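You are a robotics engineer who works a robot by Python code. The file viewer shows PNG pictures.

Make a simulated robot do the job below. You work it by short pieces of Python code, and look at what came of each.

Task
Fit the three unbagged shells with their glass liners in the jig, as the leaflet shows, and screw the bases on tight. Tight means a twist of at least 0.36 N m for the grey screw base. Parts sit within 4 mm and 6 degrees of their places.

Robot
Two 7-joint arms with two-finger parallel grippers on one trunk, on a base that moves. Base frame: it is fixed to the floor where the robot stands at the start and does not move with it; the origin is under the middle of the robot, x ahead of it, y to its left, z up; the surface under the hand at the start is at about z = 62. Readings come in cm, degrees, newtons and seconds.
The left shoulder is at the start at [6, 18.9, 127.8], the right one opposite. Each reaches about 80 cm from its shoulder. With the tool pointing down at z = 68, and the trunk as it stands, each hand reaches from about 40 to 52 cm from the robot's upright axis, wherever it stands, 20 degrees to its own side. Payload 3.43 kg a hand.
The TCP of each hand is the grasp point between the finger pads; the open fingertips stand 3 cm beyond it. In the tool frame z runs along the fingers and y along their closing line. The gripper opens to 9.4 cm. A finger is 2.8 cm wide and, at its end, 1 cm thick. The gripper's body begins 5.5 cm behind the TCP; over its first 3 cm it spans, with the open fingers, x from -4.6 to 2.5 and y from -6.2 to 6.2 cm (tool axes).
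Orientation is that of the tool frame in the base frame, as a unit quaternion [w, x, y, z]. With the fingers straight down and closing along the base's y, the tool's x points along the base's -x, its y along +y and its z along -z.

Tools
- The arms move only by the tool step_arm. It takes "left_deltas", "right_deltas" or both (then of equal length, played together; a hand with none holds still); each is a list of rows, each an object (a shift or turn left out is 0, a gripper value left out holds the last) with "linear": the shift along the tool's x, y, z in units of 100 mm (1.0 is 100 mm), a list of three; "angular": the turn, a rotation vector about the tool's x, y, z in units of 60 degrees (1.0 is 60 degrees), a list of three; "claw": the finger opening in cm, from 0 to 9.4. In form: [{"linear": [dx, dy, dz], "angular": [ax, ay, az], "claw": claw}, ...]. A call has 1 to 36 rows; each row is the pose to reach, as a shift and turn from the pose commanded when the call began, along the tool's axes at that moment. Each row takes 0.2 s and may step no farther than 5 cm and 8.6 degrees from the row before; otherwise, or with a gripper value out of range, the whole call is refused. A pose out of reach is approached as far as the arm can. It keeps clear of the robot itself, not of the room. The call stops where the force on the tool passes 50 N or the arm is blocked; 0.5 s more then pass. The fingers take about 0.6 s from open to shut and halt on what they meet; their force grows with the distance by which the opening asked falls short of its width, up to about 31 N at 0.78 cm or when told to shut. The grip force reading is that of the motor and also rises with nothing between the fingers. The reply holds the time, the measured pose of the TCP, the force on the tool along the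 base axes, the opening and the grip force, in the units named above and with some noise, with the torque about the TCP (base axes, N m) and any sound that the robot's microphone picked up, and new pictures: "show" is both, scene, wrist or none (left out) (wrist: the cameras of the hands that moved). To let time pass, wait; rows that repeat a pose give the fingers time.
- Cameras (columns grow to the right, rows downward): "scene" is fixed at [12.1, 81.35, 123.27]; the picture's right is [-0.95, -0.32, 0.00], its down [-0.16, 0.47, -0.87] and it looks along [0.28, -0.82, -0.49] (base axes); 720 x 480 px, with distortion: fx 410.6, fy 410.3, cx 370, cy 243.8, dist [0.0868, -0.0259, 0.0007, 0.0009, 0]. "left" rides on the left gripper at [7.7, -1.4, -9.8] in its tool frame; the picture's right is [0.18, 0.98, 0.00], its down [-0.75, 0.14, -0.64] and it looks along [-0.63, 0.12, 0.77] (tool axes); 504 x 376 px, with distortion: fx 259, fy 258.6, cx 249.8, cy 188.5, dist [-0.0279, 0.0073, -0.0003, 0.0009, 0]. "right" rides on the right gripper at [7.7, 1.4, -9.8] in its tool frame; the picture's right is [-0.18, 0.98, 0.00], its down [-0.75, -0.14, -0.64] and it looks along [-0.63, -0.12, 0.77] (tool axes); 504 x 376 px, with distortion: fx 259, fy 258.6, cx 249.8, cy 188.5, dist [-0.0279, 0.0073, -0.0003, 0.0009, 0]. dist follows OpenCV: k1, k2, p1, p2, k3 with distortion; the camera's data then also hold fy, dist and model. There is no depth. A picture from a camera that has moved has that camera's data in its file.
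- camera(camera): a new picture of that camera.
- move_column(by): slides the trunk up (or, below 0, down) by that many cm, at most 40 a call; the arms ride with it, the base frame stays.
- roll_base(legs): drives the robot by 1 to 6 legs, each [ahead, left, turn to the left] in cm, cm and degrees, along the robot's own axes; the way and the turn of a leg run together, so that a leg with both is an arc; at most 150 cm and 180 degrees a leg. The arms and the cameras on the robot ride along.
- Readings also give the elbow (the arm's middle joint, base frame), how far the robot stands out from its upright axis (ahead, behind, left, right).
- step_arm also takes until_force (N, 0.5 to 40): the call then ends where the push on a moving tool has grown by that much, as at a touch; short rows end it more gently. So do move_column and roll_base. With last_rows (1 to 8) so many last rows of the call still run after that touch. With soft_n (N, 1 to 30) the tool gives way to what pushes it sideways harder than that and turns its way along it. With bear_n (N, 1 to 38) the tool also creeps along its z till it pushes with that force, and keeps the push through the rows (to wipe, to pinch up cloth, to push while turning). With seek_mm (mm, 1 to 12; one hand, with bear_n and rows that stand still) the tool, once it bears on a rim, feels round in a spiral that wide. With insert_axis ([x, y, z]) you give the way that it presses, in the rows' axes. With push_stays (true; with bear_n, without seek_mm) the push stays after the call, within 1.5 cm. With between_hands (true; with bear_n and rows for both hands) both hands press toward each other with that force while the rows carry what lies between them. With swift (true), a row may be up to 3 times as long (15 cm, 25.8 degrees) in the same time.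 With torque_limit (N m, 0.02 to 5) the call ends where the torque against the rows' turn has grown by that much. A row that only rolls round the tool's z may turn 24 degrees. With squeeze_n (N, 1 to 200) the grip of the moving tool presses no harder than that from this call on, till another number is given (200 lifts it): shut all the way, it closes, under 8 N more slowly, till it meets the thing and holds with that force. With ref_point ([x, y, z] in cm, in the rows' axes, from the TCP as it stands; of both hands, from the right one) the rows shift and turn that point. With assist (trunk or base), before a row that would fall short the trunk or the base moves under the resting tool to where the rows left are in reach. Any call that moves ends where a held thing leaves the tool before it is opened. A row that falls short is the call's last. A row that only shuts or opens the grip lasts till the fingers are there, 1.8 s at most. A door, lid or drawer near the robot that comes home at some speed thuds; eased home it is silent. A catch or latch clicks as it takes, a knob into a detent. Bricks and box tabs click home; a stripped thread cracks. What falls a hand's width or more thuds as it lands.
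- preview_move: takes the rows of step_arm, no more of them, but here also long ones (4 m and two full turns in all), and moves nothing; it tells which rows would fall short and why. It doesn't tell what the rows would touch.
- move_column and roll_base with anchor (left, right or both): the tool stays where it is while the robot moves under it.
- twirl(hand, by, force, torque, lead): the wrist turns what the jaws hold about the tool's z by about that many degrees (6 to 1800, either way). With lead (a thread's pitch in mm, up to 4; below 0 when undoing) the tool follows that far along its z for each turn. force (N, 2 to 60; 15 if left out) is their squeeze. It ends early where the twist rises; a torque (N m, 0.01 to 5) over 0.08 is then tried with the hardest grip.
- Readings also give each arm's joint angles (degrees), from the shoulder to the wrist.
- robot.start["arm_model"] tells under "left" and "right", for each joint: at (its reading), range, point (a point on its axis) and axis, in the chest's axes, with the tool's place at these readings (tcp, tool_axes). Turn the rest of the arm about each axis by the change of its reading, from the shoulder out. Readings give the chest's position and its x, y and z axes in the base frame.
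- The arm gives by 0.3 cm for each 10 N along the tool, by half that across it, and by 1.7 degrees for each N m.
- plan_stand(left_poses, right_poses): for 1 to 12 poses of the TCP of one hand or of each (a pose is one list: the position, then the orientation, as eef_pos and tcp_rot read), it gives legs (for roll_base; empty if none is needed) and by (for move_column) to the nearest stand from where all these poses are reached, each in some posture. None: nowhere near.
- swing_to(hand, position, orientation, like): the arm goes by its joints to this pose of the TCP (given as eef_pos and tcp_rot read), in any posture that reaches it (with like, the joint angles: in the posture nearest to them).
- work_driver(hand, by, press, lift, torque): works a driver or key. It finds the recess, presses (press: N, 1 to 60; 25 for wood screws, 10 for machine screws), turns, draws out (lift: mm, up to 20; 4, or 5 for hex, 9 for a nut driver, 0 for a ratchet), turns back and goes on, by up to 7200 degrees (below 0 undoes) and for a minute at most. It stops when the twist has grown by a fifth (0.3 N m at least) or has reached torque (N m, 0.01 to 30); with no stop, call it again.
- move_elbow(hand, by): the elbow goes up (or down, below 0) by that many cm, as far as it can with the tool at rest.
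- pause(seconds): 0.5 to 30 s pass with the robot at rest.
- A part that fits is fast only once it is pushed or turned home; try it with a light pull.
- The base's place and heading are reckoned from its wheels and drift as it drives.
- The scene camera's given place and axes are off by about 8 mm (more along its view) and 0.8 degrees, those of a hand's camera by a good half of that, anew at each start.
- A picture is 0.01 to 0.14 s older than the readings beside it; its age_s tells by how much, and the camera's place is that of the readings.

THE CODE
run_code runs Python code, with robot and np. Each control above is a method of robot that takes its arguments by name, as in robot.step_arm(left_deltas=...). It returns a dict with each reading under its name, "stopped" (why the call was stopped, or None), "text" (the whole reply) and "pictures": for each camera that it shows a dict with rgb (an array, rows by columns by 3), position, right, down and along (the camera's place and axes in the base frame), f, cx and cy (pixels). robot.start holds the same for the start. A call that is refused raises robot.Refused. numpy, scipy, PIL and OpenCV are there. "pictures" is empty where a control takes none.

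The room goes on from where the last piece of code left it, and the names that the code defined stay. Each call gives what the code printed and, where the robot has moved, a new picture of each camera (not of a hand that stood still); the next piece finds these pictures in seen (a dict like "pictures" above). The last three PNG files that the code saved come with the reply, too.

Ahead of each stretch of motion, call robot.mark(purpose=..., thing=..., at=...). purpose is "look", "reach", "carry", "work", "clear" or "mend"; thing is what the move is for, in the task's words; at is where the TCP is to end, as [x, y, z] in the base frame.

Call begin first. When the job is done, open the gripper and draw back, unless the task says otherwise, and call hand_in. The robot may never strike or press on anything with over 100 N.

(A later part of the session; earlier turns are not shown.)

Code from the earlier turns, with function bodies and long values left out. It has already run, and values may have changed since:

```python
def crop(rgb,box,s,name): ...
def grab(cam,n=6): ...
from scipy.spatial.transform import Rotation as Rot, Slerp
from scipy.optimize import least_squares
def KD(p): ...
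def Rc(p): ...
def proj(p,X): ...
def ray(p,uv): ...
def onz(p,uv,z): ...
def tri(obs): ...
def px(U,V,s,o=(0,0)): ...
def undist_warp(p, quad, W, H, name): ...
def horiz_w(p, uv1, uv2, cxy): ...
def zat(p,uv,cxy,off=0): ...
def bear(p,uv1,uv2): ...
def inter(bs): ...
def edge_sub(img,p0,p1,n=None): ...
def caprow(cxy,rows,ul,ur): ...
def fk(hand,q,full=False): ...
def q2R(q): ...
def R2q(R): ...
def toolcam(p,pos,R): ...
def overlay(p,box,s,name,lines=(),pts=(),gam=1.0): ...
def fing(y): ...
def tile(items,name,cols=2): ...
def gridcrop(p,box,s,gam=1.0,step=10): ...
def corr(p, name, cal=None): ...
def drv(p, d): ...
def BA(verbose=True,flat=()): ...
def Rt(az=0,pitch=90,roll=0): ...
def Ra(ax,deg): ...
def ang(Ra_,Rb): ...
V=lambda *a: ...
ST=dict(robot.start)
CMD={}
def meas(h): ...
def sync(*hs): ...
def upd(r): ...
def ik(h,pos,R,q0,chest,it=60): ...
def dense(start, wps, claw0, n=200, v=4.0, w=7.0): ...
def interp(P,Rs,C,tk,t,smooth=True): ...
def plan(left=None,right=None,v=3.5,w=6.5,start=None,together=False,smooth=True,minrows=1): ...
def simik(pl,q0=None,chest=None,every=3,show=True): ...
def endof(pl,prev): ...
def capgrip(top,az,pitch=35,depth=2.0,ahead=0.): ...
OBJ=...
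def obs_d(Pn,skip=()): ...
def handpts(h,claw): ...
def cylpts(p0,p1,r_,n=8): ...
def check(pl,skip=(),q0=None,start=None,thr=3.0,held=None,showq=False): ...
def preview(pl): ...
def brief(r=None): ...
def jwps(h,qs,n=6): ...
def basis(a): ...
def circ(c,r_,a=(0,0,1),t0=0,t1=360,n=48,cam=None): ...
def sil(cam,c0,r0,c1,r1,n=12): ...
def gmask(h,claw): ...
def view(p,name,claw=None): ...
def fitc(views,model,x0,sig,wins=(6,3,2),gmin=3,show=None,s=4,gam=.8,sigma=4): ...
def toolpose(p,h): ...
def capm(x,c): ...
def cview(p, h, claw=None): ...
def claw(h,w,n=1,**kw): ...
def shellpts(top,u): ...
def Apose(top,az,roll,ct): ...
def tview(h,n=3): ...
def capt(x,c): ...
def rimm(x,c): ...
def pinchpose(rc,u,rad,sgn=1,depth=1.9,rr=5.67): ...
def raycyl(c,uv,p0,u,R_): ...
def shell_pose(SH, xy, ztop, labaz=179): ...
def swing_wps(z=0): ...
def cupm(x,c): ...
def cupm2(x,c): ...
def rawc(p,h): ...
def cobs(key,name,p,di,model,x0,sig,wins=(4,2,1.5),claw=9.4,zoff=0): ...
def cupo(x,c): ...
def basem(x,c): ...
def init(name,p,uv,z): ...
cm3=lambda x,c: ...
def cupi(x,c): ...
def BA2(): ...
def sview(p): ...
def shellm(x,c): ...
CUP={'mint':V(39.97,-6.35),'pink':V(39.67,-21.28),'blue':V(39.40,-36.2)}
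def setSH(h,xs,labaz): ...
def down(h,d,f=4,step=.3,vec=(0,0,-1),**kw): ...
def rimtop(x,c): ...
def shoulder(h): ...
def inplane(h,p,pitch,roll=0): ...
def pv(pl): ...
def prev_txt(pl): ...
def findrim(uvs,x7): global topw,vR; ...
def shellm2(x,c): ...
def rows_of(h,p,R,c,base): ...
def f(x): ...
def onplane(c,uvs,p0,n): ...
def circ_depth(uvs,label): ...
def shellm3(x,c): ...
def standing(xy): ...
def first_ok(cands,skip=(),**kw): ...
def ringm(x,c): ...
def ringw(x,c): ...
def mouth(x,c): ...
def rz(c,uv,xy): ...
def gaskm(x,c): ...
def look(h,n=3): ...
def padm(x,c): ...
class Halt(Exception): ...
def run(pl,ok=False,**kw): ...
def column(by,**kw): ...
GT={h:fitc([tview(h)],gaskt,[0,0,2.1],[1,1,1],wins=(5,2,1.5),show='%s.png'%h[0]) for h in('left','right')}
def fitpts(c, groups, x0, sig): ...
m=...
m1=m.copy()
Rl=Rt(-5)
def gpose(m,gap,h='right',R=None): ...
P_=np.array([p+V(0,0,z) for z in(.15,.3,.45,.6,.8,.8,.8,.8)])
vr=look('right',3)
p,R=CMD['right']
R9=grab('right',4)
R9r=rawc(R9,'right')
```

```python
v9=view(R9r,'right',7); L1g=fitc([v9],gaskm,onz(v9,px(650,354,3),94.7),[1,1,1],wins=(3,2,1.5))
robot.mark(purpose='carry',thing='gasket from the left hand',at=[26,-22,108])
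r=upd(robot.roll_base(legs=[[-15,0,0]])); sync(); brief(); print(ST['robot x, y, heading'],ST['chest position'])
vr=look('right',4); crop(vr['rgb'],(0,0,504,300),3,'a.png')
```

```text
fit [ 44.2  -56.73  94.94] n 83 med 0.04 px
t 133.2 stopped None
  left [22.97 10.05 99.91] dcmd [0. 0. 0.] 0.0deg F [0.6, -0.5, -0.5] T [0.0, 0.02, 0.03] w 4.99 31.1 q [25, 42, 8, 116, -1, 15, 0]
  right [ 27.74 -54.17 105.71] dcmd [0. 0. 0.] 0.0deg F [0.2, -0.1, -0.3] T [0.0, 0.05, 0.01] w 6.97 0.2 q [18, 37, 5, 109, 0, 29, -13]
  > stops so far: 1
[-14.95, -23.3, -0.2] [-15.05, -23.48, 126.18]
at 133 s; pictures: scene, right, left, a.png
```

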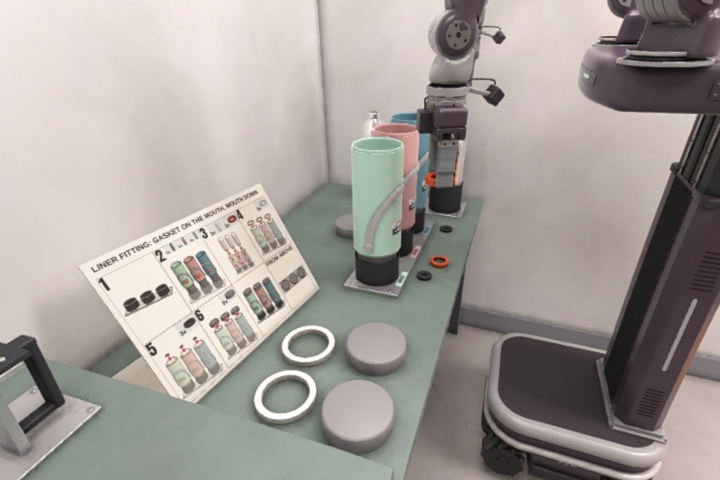

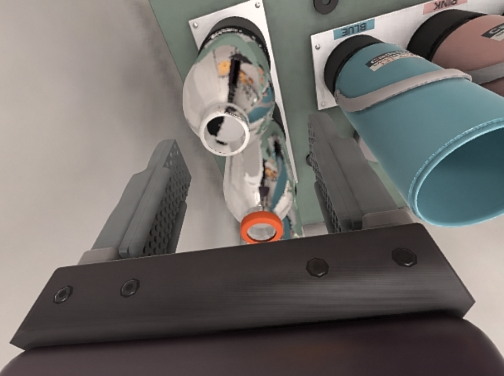

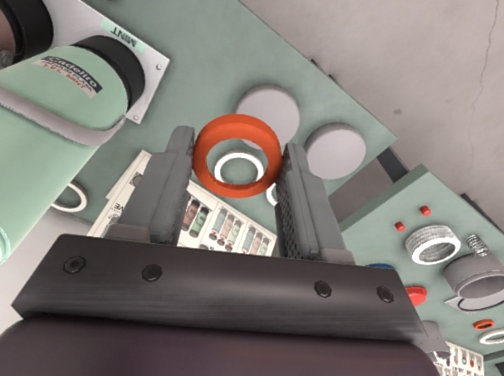

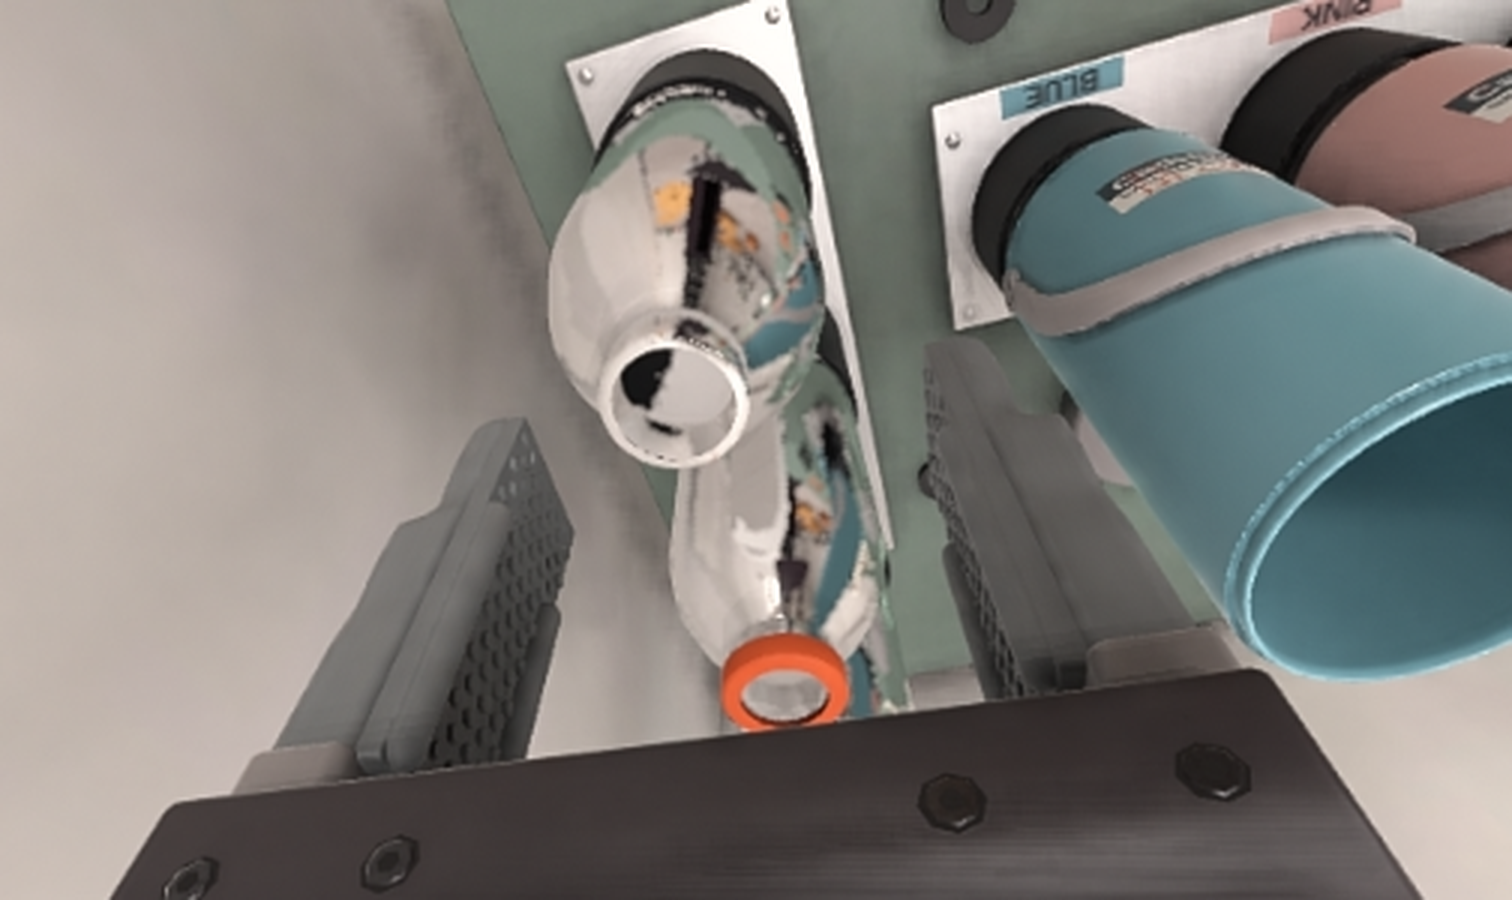

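```python
L1n=fitc([vr],gaskm,onz(vr,px(786,692,3),94.9),[1,1,.05],wins=(3,2,1.5)); print('drift',L1n-L1g)
m0=fitpts(vr,[([px(*q,3) for q in [(680,468),(630,452),(598,400),(612,360),(670,336),(730,360),(751,405),(730,448)]],0,2.15)],[31,-56.4,94.55],V(1,1,.15))
def rimfit(c,x0,show=None,wins=(4,2,1.5)):
    def m(x,c): return [circ(x[:3]+V(0,0,.5),5.78,cam=c,t0=110,t1=250,n=30),circ(x[:3]+V(0,0,.48),5.49,cam=c,t0=-70,t1=70,n=30),circ(x[:3],5.95,cam=c,t0=-50,t1=50,n=24)]
    return fitc([c],m,x0,[1,1,.3],wins=wins,show=show)
rb=rimfit(vr,[*CUP['blue'],97.6],'a.png')
SIDE=20
H=V(31,-19,106); azH=np.degrees(np.arctan2(*(H-shoulder('right'))[1::-1])); print(azH)
RL_=Rt(azH-90); RR_=Rt(azH,SIDE); GC=V(.3,0,2.15); aH=Ra('z',azH)@V(1,0,0)
pL=H+V(0,0,.6)-RL_@GT['left']; pR=H-RR_@GC
qn=np.array(ST['right_joint angles']); chest=np.array(ST['chest position'])
qt=ik('right',pR-6*aH,RR_,[-31,10,60,110,0,-80,0],chest)[0]; print(qt)
cands=[dict(left=[(V(24,2,107),Rt(0)),(pL,RL_)],right=jwps('right',qs,4)[:-1]+[(pR-6*aH,RR_,7)]) for qs in([qn,qt],[qn,V(-10,20,25,120,0,-20,0),qt],[qn,V(0,25,20,112,0,-25,0),qt])]
pl=first_ok(cands,v=3.5)
```

```text
fit [ 43.84 -56.97  94.9 ] n 56 med 0.06 px
drift [-0.36 -0.24 -0.04]
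[ 30.44 -56.85  94.84] [ 0.   -0.02  0.06  0.03 -0.04  0.    0.07 -0.  ]
fit [ 39.73 -35.76  97.2 ] n 44 med 0.19 px
29.962309919719644
[-30.01  14.79  64.07 110.69   0.   -79.54   0.12]
candidate 0
rows 15 ikerr {'left': [0.0, 0.0], 'right': [0.0, 0.0]} near {('right', 'hand', 'blueJ'): (1.1, 6), ('right', 'hand', 'chest'): (2.2, 14), ('right', 'arm', 'chest'): (2.0, 14)}
at 133 s; pictures: scene, a.png
```

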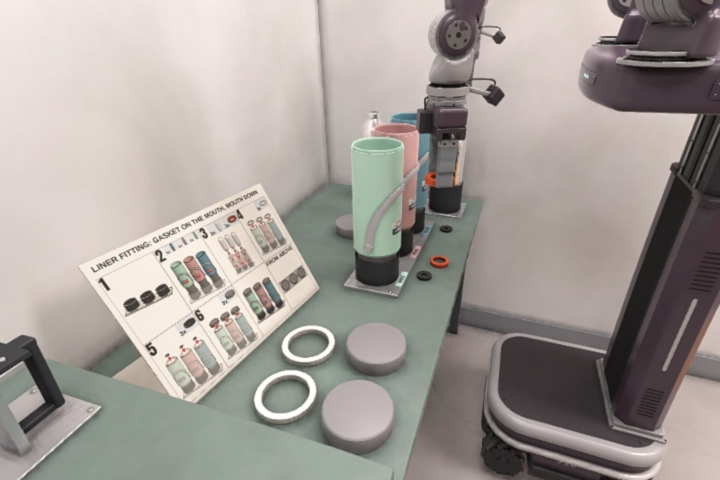

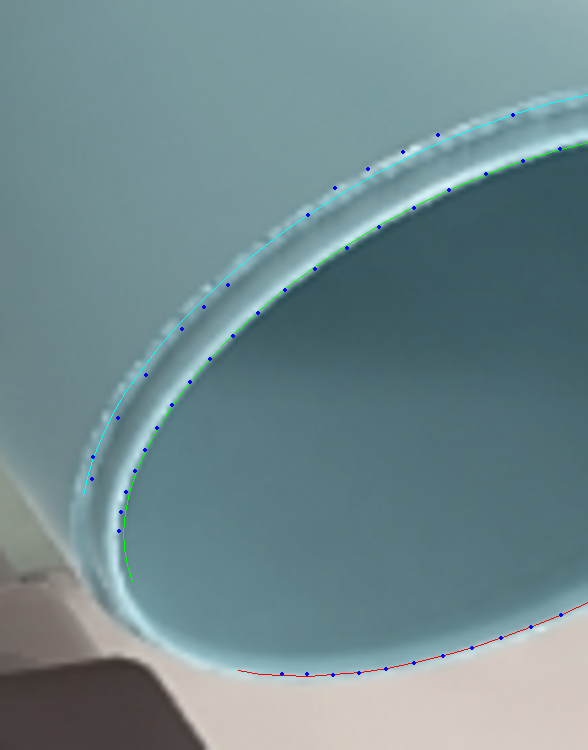

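```python
DRIFT=V(-.35,-.25,0)
for k in OBJ: OBJ[k]=[(x+DRIFT[0],y+DRIFT[1],r_,z0,z1) for x,y,r_,z0,z1 in OBJ[k]]
for k in CUP: CUP[k]=CUP[k]+DRIFT[:2]
H=V(33,-18,109); azH=np.degrees(np.arctan2(*(H-shoulder('right'))[1::-1]))
RL_=Rt(azH-90); RR_=Rt(azH,SIDE); aH=Ra('z',azH)@V(1,0,0)
pL=H+V(0,0,.6)-RL_@GT['left']; pR=H-RR_@GC
qt=ik('right',pR-5*aH,RR_,[-31,10,60,110,0,-80,0],chest)[0]
def bump(w,dz): return [(x[0]+V(0,0,dz*np.sin(np.pi*(i+1)/(len(w)+1))),)+tuple(x[1:]) for i,x in enumerate(w)]
cands=[dict(left=[(V(25,2,109),Rt(0)),(pL,RL_)],right=bump(jwps('right',qs,4)[:-1],2)+[(pR-5*aH,RR_,7)]) for qs in([qn,qt],[qn,V(-10,20,25,120,0,-20,0),qt],[qn,V(0,25,20,112,0,-25,0),qt])]
pl=first_ok(cands,v=3.5)
if pl:
    run(pl); vr=look('right',3); crop(vr['rgb'],(100,20,400,260),4,'a.png')
```

```text
candidate 0
rows 15 ikerr {'left': [0.0, 0.0], 'right': [0.0, 0.0]} near {('Lhand', 'Rhand'): (2.4, 12)}
t 136.9 stopped None
  left [ 33.01 -17.97 111.77] dcmd [ 0.03 -0.02  0.05] 0.3deg F [0.2, -0.2, -0.1] T [0.03, 0.01, -0.02] w 4.99 31.3 q [-17, 41, -8, 100, 0, 45, -43]
  right [ 27.   -21.41 110.18] dcmd [0.   0.03 0.16] 0.3deg F [0.7, 0.2, -0.1] T [-0.03, 0.0, 0.0] w 6.97 0.0 q [-31, 20, 44, 121, 1, -74, 0]
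  > left joints allow a turn about the tool's z of: [130.0, -210.0]
  > right joints allow a turn about the tool's z of: [170.0, -170.0]
  > stops so far: 1
at 137 s; pictures: scene, right, left, a.png
```

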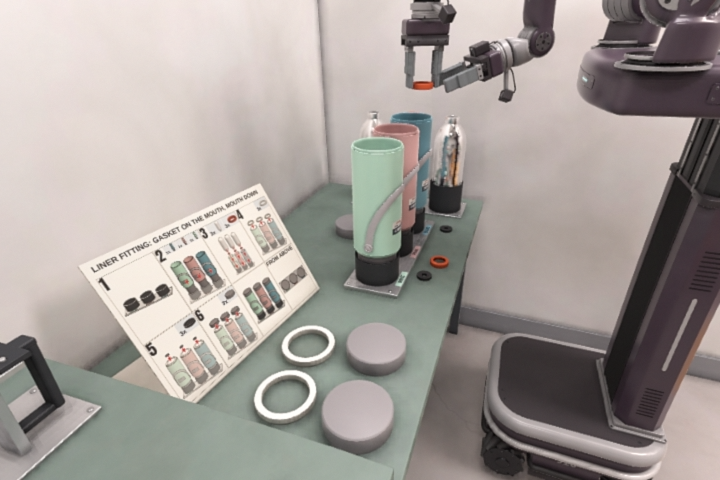

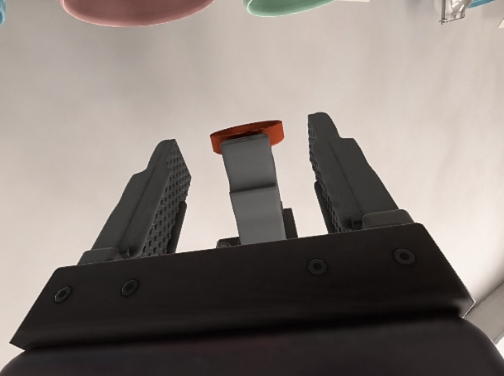

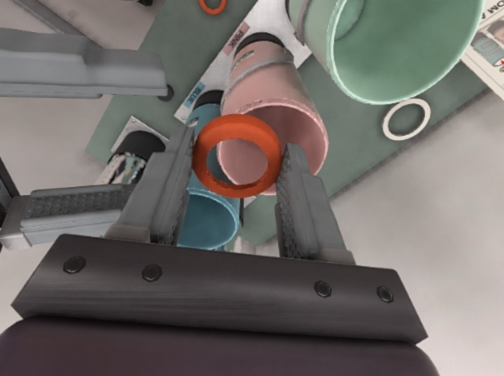

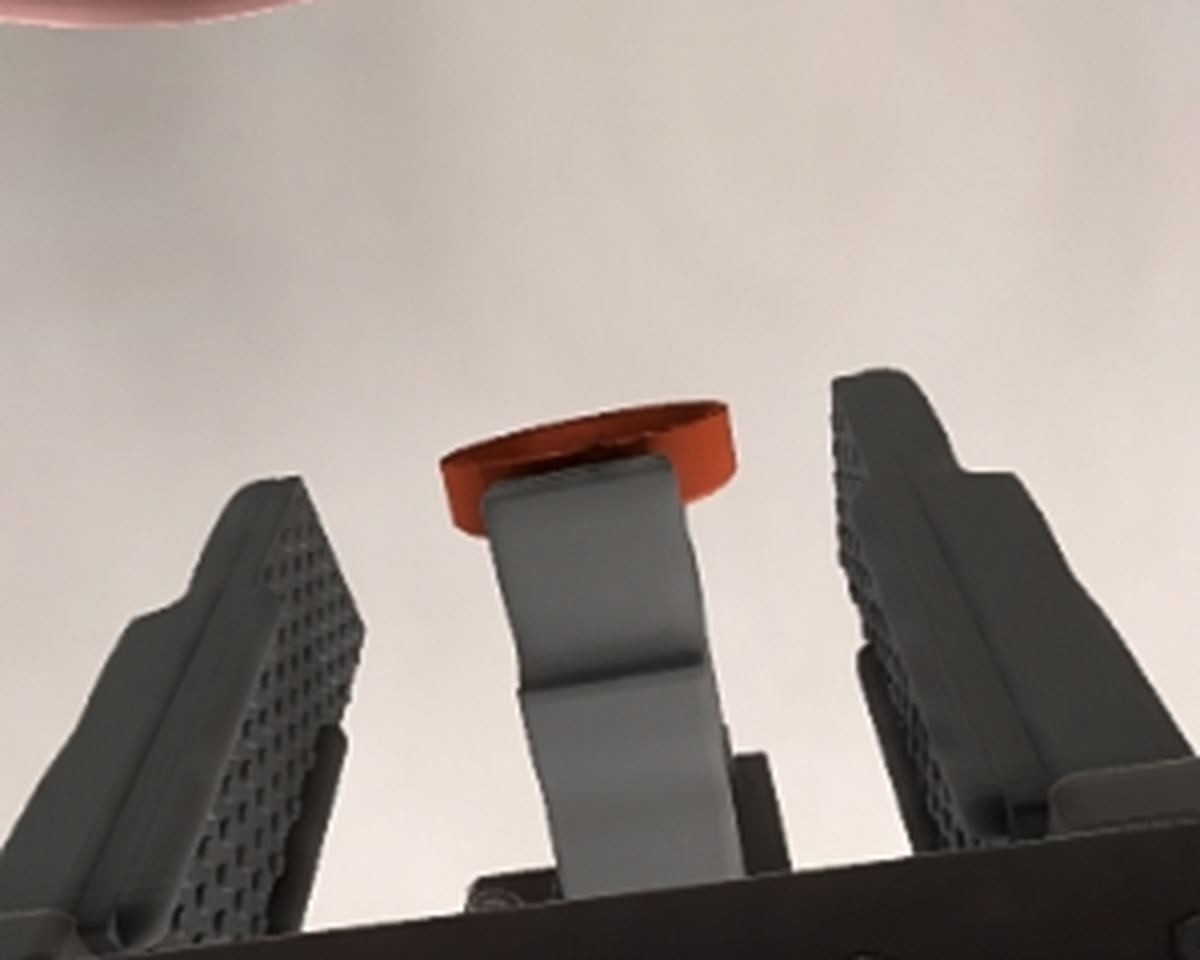

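```python
def gside(x,c):
    t=x[:3]+V(0,0,.6); b=x[:3]-V(0,0,.6); below=c['position'][2]<b[2]
    return sil(c,t-V(0,0,.2),2.49,b+V(0,0,.2),2.49,6)+[circ(b,2.49,cam=c,t0=100,t1=260,n=24) if below else circ(b,2.49,cam=c,t0=-80,t1=80,n=24),circ(t,2.49,cam=c,t0=35,t1=80,n=8),circ(t,2.49,cam=c,t0=-80,t1=-35,n=8)]
Hm=fitc([vr],gside,H,[.5,.5,.5],wins=(5,2,1.5),show='a.png')
pR=Hm-RR_@GC; print(pR-CMD['right'][0])
robot.mark(purpose='reach',thing='gasket in the left hand',at=pR.tolist())
run(plan(right=[(pR,RR_,6.2)],v=1.8),quiet=True)
claw('right',0)
```

```text
fit [ 32.93 -18.14 109.03] n 50 med 0.21 px
[ 4.26  2.32 -0.13]
t 139.3 stopped None
  left [ 33.01 -17.96 111.76] dcmd [ 0.    0.01 -0.01] 0.2deg F [-0.6, -0.8, -0.7] T [0.03, -0.01, 0.0] w 4.99 31.3 q [-17, 41, -8, 100, 0, 45, -43]
  right [ 31.48 -19.16 110.03] dcmd [0.   0.04 0.03] 0.3deg F [0.4, 1.4, -0.4] T [0.0, -0.03, -0.01] w 4.96 31.1 q [-30, 25, 40, 112, 1, -67, 0]
  > left_mean force: [-0.48, -0.33, 0.23]
  > right_mean force: [0.03, 0.48, 0.1]
  > right joints allow a turn about the tool's z of: [170.0, -170.0]
  > stops so far: 1
at 139 s; pictures: scene, right, a.png
```

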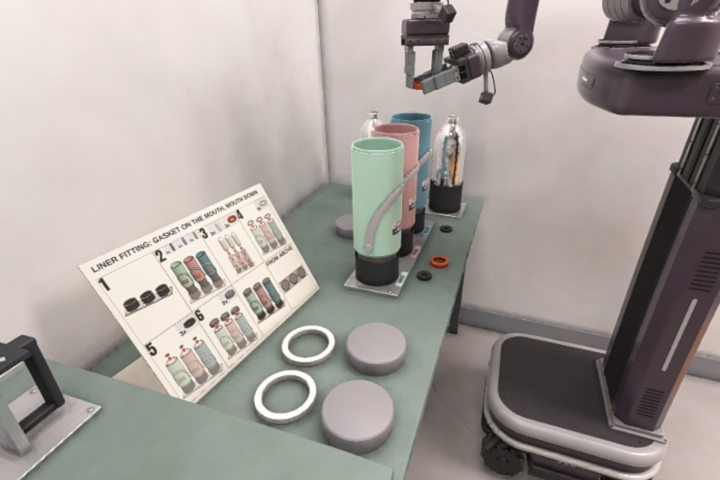

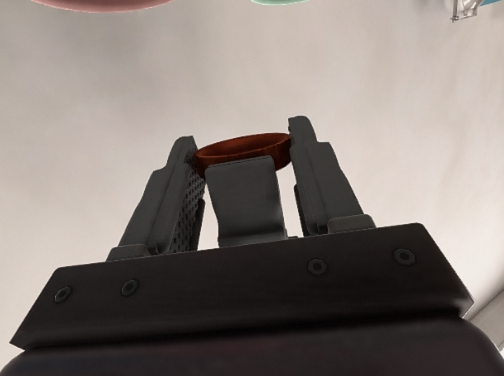

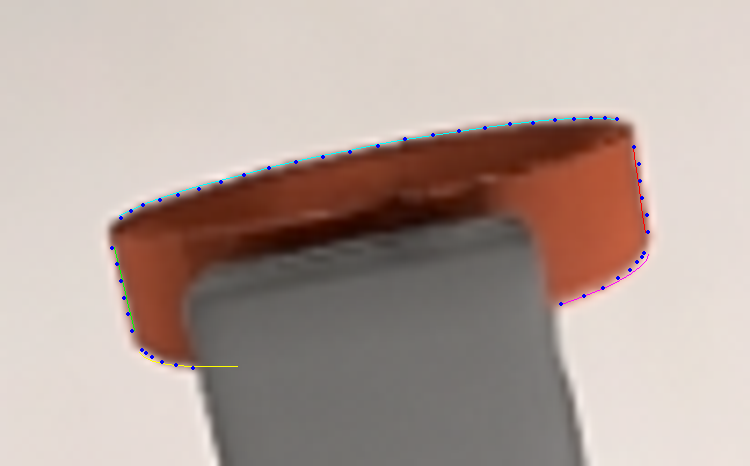

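```python
p,R=CMD['left']
robot.mark(purpose='clear',thing='gasket',at=(p+V(0,0,6)).tolist())
run(plan(left=[(p,R,5.9),(p+V(0,0,5),R)],v=3),quiet=True)
upw=CMD['right'][1].T@V(0,0,1)
def gtool(x,c):
    a=Rot.from_rotvec(np.radians([x[3],x[4],0])).as_matrix()@upw; t=x[:3]+a*.6; b=x[:3]-a*.6
    return [circ(b,2.49,a,cam=c,t0=130,t1=230,n=24),circ(t,2.49,a,cam=c,t0=-55,t1=55,n=24),circ(b,2.49,a,cam=c,t0=-50,t1=50,n=24)]
gx=fitc([tview('right')],gtool,[*GC,0,0],[.3,.3,.3,1,1],wins=(3,2,1.5),show='a.png')
M0=V(30.55,-56.8,94.6)
def azof(h,p): s=shoulder(h); return np.degrees(np.arctan2(p[1]-s[1],p[0]-s[0]))
R0_=Rt(azof('right',M0),SIDE)
def gp(m,gap,R): return (m+V(0,0,gap+.6)-R@gx[:3],R)
wr=[inplane('right',V(30,-38,107),SIDE),(gp(M0,6,R0_)[0]+V(0,3,0),Rt(azof('right',M0)+4,SIDE)),gp(M0,1.6,R0_)]
wl=[(V(33,-12,122),Rt(-30,75)),inplane('left',V(32,-3,130),50,0)+(9.4,)]
pl=first_ok([dict(left=wl,right=wr)],v=3.5)
```

```text
fit [ 0.24  0.02  2.03  0.17 -0.3 ] n 65 med 0.08 px
candidate 0
rows 14 ikerr {'left': [0.0, 0.0], 'right': [0.0, 0.0]} near {('Lhand', 'Rhand'): (1.9, 0), ('right', 'hand', 'liner0'): (1.0, 13)}
at 141 s; pictures: scene, left, a.png
```

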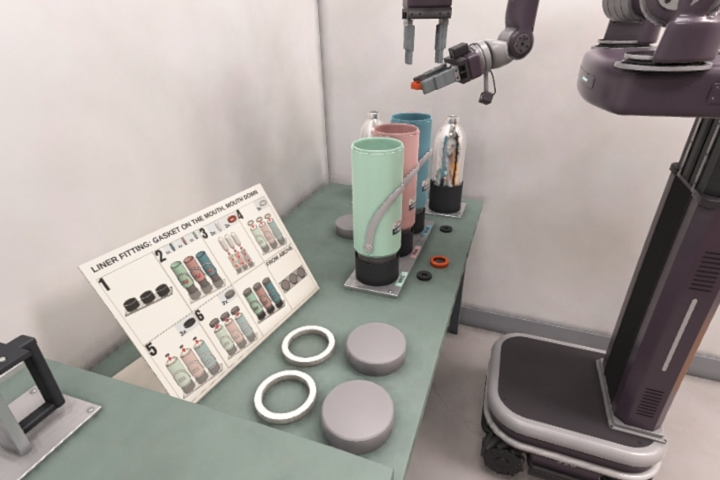

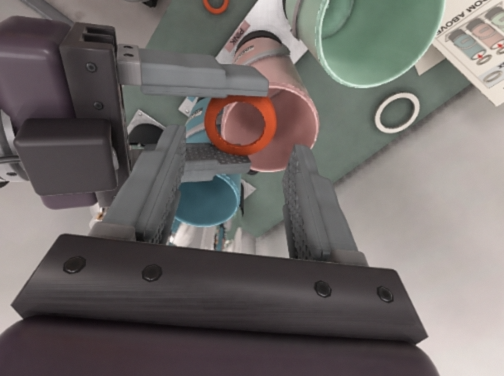

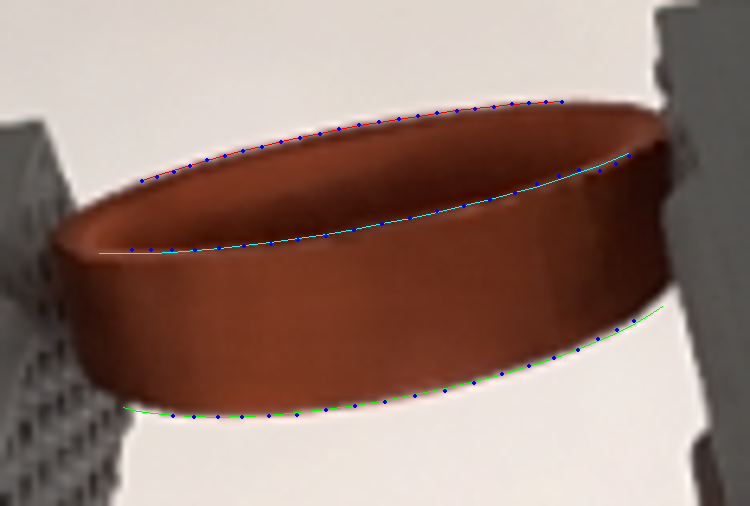

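```python
robot.mark(purpose='carry',thing='gasket onto the front liner',at=gp(M0,-.9,R0_)[0].tolist())
run(pl); vr=look('right',4)
overlay(vr,(150,30,350,210),6,'a.png',[circ(M0,2.15,n=90),circ(M0-V(0,0,1.9),2.2,n=90)])
```

```text
t 144.6 stopped None
  left [ 32.02  -2.89 130.07] dcmd [0.02 0.11 0.07] 0.1deg F [-0.2, 0.1, 0.8] T [-0.01, 0.01, 0.0] w 9.2 0.0 q [3, 4, -9, 128, 1, 17, -2]
  right [ 28.59 -56.31  97.47] dcmd [-0.24 -0.12 -0.25] 0.3deg F [0.4, 0.8, 0.3] T [-0.01, -0.02, 0.03] w 4.96 31.2 q [20, 43, 56, 99, 0, -88, 0]
  > left joints allow a turn about the tool's z of: [170.0, -170.0]
  > right joints allow a turn about the tool's z of: [170.0, -170.0]
  > stops so far: 1
at 145 s; pictures: scene, right, left, a.png
```

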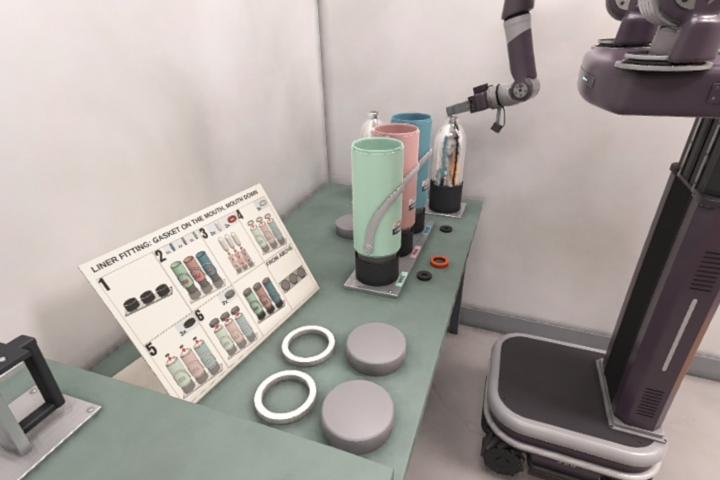

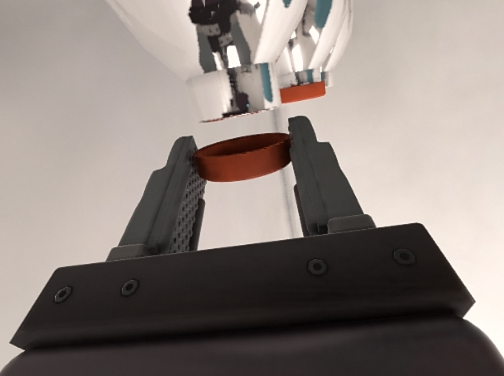

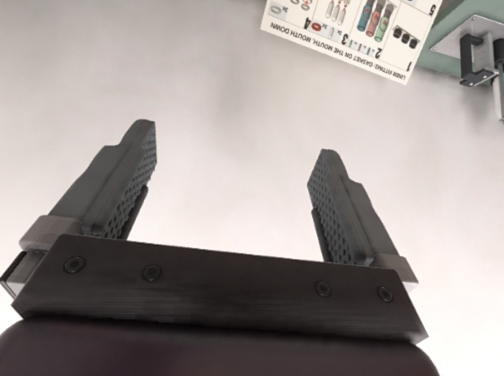

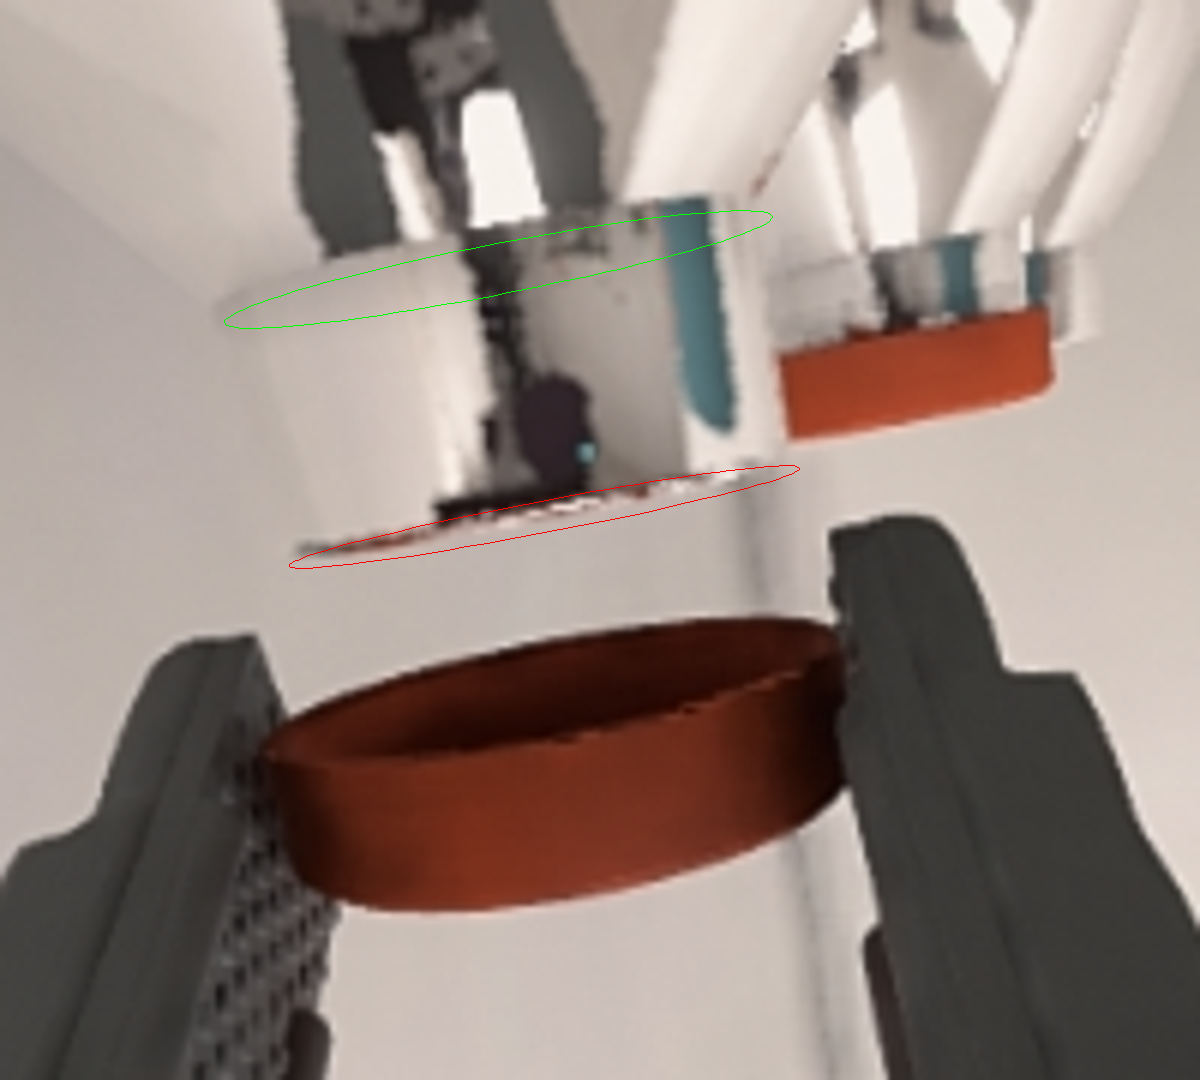

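```python
M0=V(30.55,-56.85,94.52)
run(plan(right=[gp(M0,.5,R0_)],v=1.0),quiet=True)
r=down('right',1.8,4,.2)
print('gasket bottom - mouth',CMD['right'][0]+CMD['right'][1]@gx[:3]-V(0,0,.6)-M0)
vr=look('right',3); crop(vr['rgb'],(150,30,350,210),5,'a.png')
```

```text
t 147.1 stopped stopped in row 7 (right hand): the force on the tool changed by as much as was asked; the commanded pose now lies on the row's line, as far along as the tool got
  left [ 31.91  -2.97 130.15] dcmd [-0.11 -0.08  0.08] 0.0deg F [0.7, -0.3, 0.2] T [0.04, 0.03, -0.02] w 9.2 0.0 q [3, 4, -9, 128, 1, 17, -1]
  right [ 28.93 -56.14  95.85] dcmd [-0.02 -0.15  0.91] 0.4deg F [0.2, 0.4, 0.0] T [-0.04, 0.03, 0.01] w 4.96 31.6 q [19, 47, 56, 96, 2, -88, 0]
  > right joints allow a turn about the tool's z of: [170.0, -170.0]
  > stops so far: 1
  > stopped in row 7 (right hand): the force on the tool changed by as much as was asked; the commanded pose now lies on the row's line, as far along as the tool got
gasket bottom - mouth [ 0.1   0.08 -0.19]
at 147 s; pictures: scene, right, a.png
```

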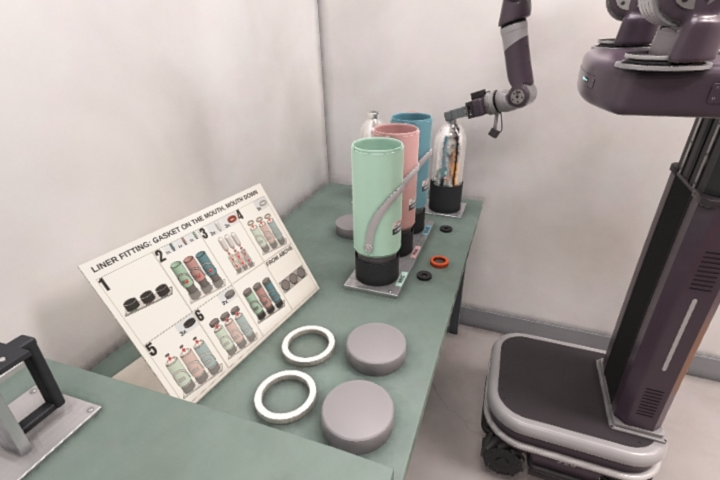

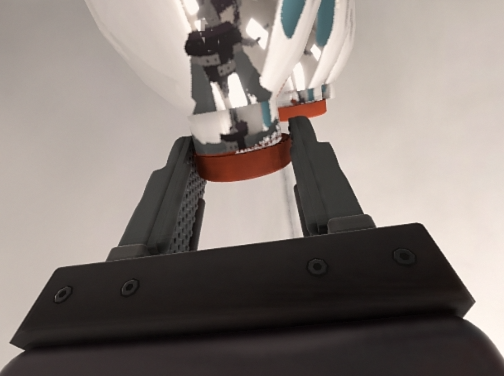

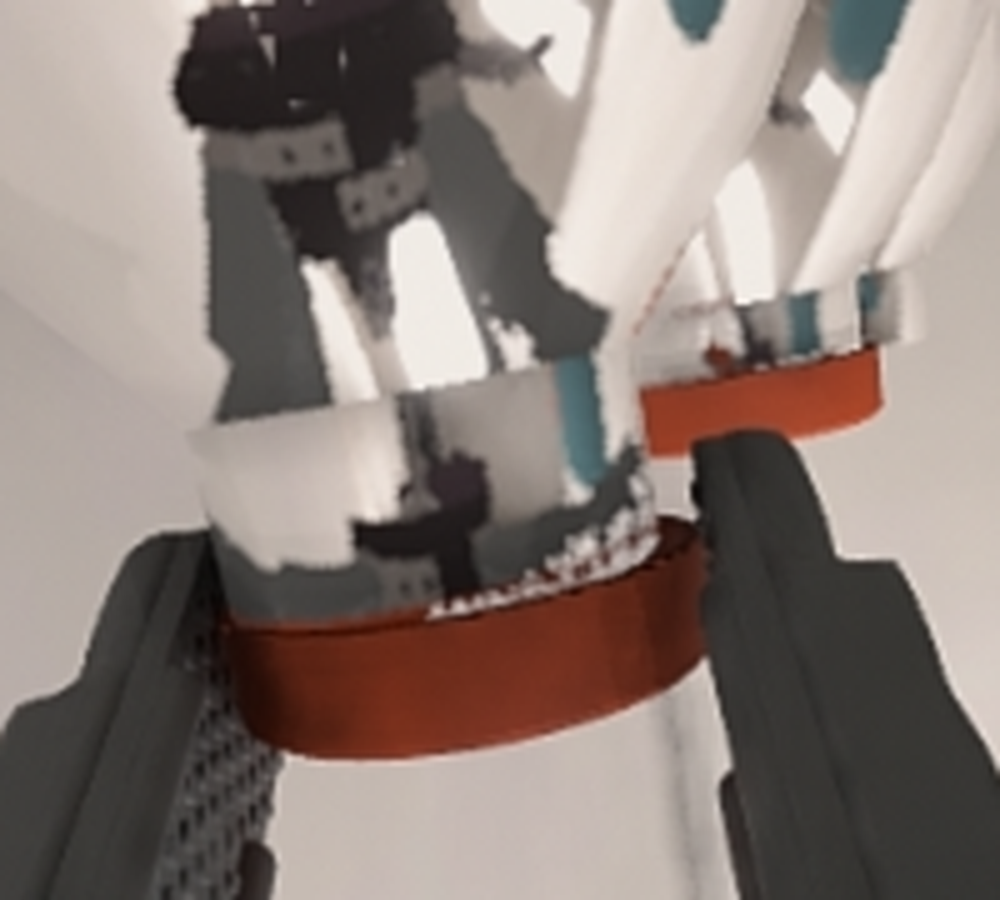

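```python
o=(150,30)
def neckfit(c,Ls,Rs,x0,r_=2.15):
    def f(x): return [rz(c,uv,x)[0]-r_ for uv in Ls+Rs]
    def rr(uv,x):
        d=ray(c,uv)[0]; o_=c['position']; t=((x-o_[:2])@d[:2])/(d[:2]@d[:2]); return np.linalg.norm((o_+d*t)[:2]-x)
    s=least_squares(lambda x:[rr(uv,x)-r_ for uv in Ls+Rs],x0); return s.x,s.fun
gc=CMD['right'][0]+CMD['right'][1]@gx[:3]; print('gasket',gc)
for r_ in(2.1,2.15,2.2): print(r_,neckfit(vr,[px(208,520,5,o),px(196,450,5,o)],[px(658,520,5,o),px(643,420,5,o)],M0[:2],r_))
overlay(vr,(180,90,305,190),9,'a.png',[circ(gc-V(0,0,.6),2.49,n=90),circ(V(*gc[:2],94.45),2.13,n=90),circ(V(*gc[:2],92.6),2.2,n=90)],gam=1.2)
Sx=grab('scene',6); crop(Sx['rgb'],(430,95,490,140),16,'b.png')
```

```text
gasket [ 30.65 -56.77  94.93]
2.1 (array([ 30.09, -56.62]), array([ 0.02, -0.02,  0.01, -0.01]))
2.15 (array([ 30.35, -56.76]), array([ 0.02, -0.02,  0.01, -0.01]))
2.2 (array([ 30.62, -56.9 ]), array([ 0.02, -0.03,  0.01, -0.01]))
at 147 s; pictures: a.png, b.png
```

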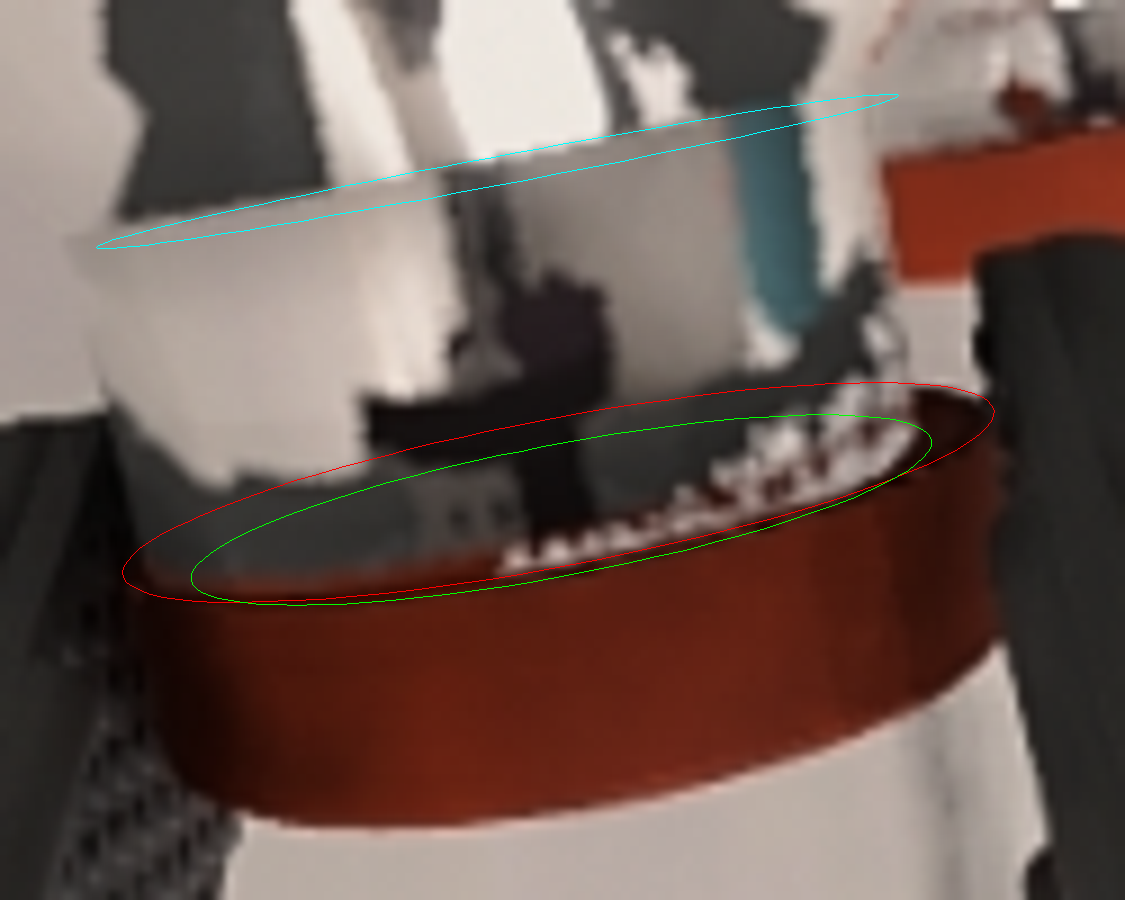

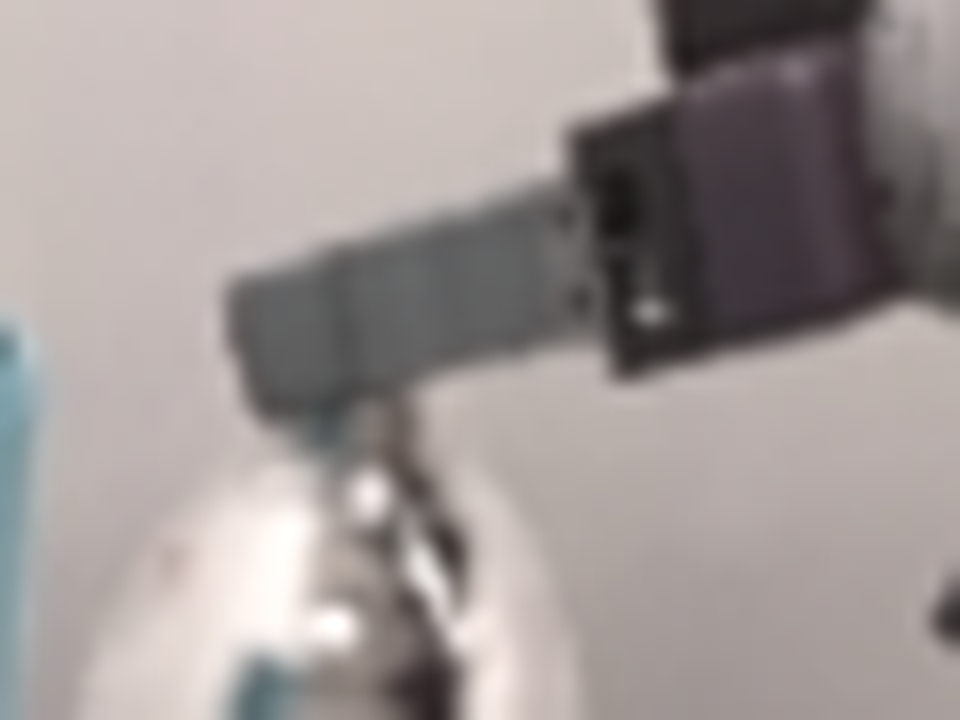

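```python
robot.mark(purpose='mend',thing='gasket onto the front liner',at=(CMD['right'][0]+V(-.28,0,-.8)).tolist())
p,R=CMD['right']
run({'right':(np.array([p+V(-.1,0,.2),p+V(-.28,-.02,.2)]),np.array([R]*2),np.zeros(2))},quiet=True)
r=down('right',1.5,5,.2)
print('gasket bottom - mouth',CMD['right'][0]+CMD['right'][1]@gx[:3]-V(0,0,.6)-M0)
```

```text
t 149.2 stopped stopped in row 4 (right hand): the force on the tool changed by as much as was asked; the commanded pose now lies on the row's line, as far along as the tool got
  left [ 31.96  -2.98 130.13] dcmd [-0.06 -0.09  0.06] 0.0deg F [0.2, 0.5, 1.1] T [0.03, 0.01, 0.02] w 9.2 0.0 q [3, 4, -9, 128, 1, 17, -1]
  right [ 28.67 -56.06  95.72] dcmd [0.01 0.08 1.12] 0.3deg F [0.0, 0.6, 1.3] T [-0.02, -0.06, 0.03] w 4.96 30.2 q [19, 47, 56, 95, 1, -89, 0]
  > right joints allow a turn about the tool's z of: [170.0, -170.0]
  > stops so far: 1
  > stopped in row 4 (right hand): the force on the tool changed by as much as was asked; the commanded pose now lies on the row's line, as far along as the tool got
gasket bottom - mouth [-0.16  0.17 -0.31]
at 149 s; pictures: scene, right
```

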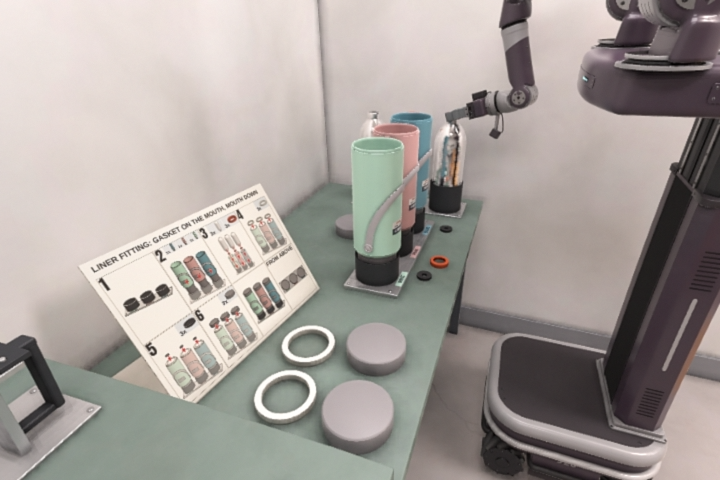

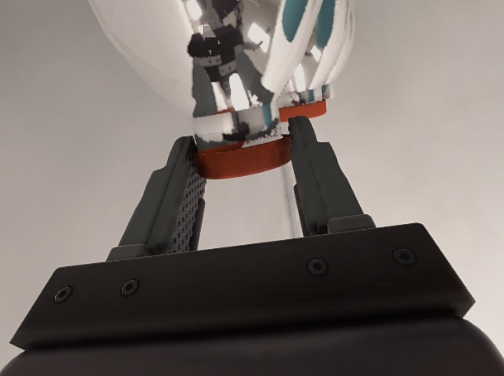

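```python
vr=look('right',5)
gx2=fitc([tview('right')],lambda x,c:gtool(x,c)[1:],gx,[.1,.1,.1,10,10],wins=(4,2,1.5),show='b.png')
gc=CMD['right'][0]+CMD['right'][1]@gx[:3]
overlay(vr,(180,90,305,190),9,'a.png',[circ(gc-V(0,0,.6),2.49,n=90),circ(V(*gc[:2],94.45),2.1,n=90),circ(V(*gc[:2],92.6),2.2,n=90)],gam=.8)
```

```text
fit [ 0.3   0.02  2.04  2.68 -3.2 ] n 40 med 0.03 px
at 149 s; pictures: b.png, a.png
```

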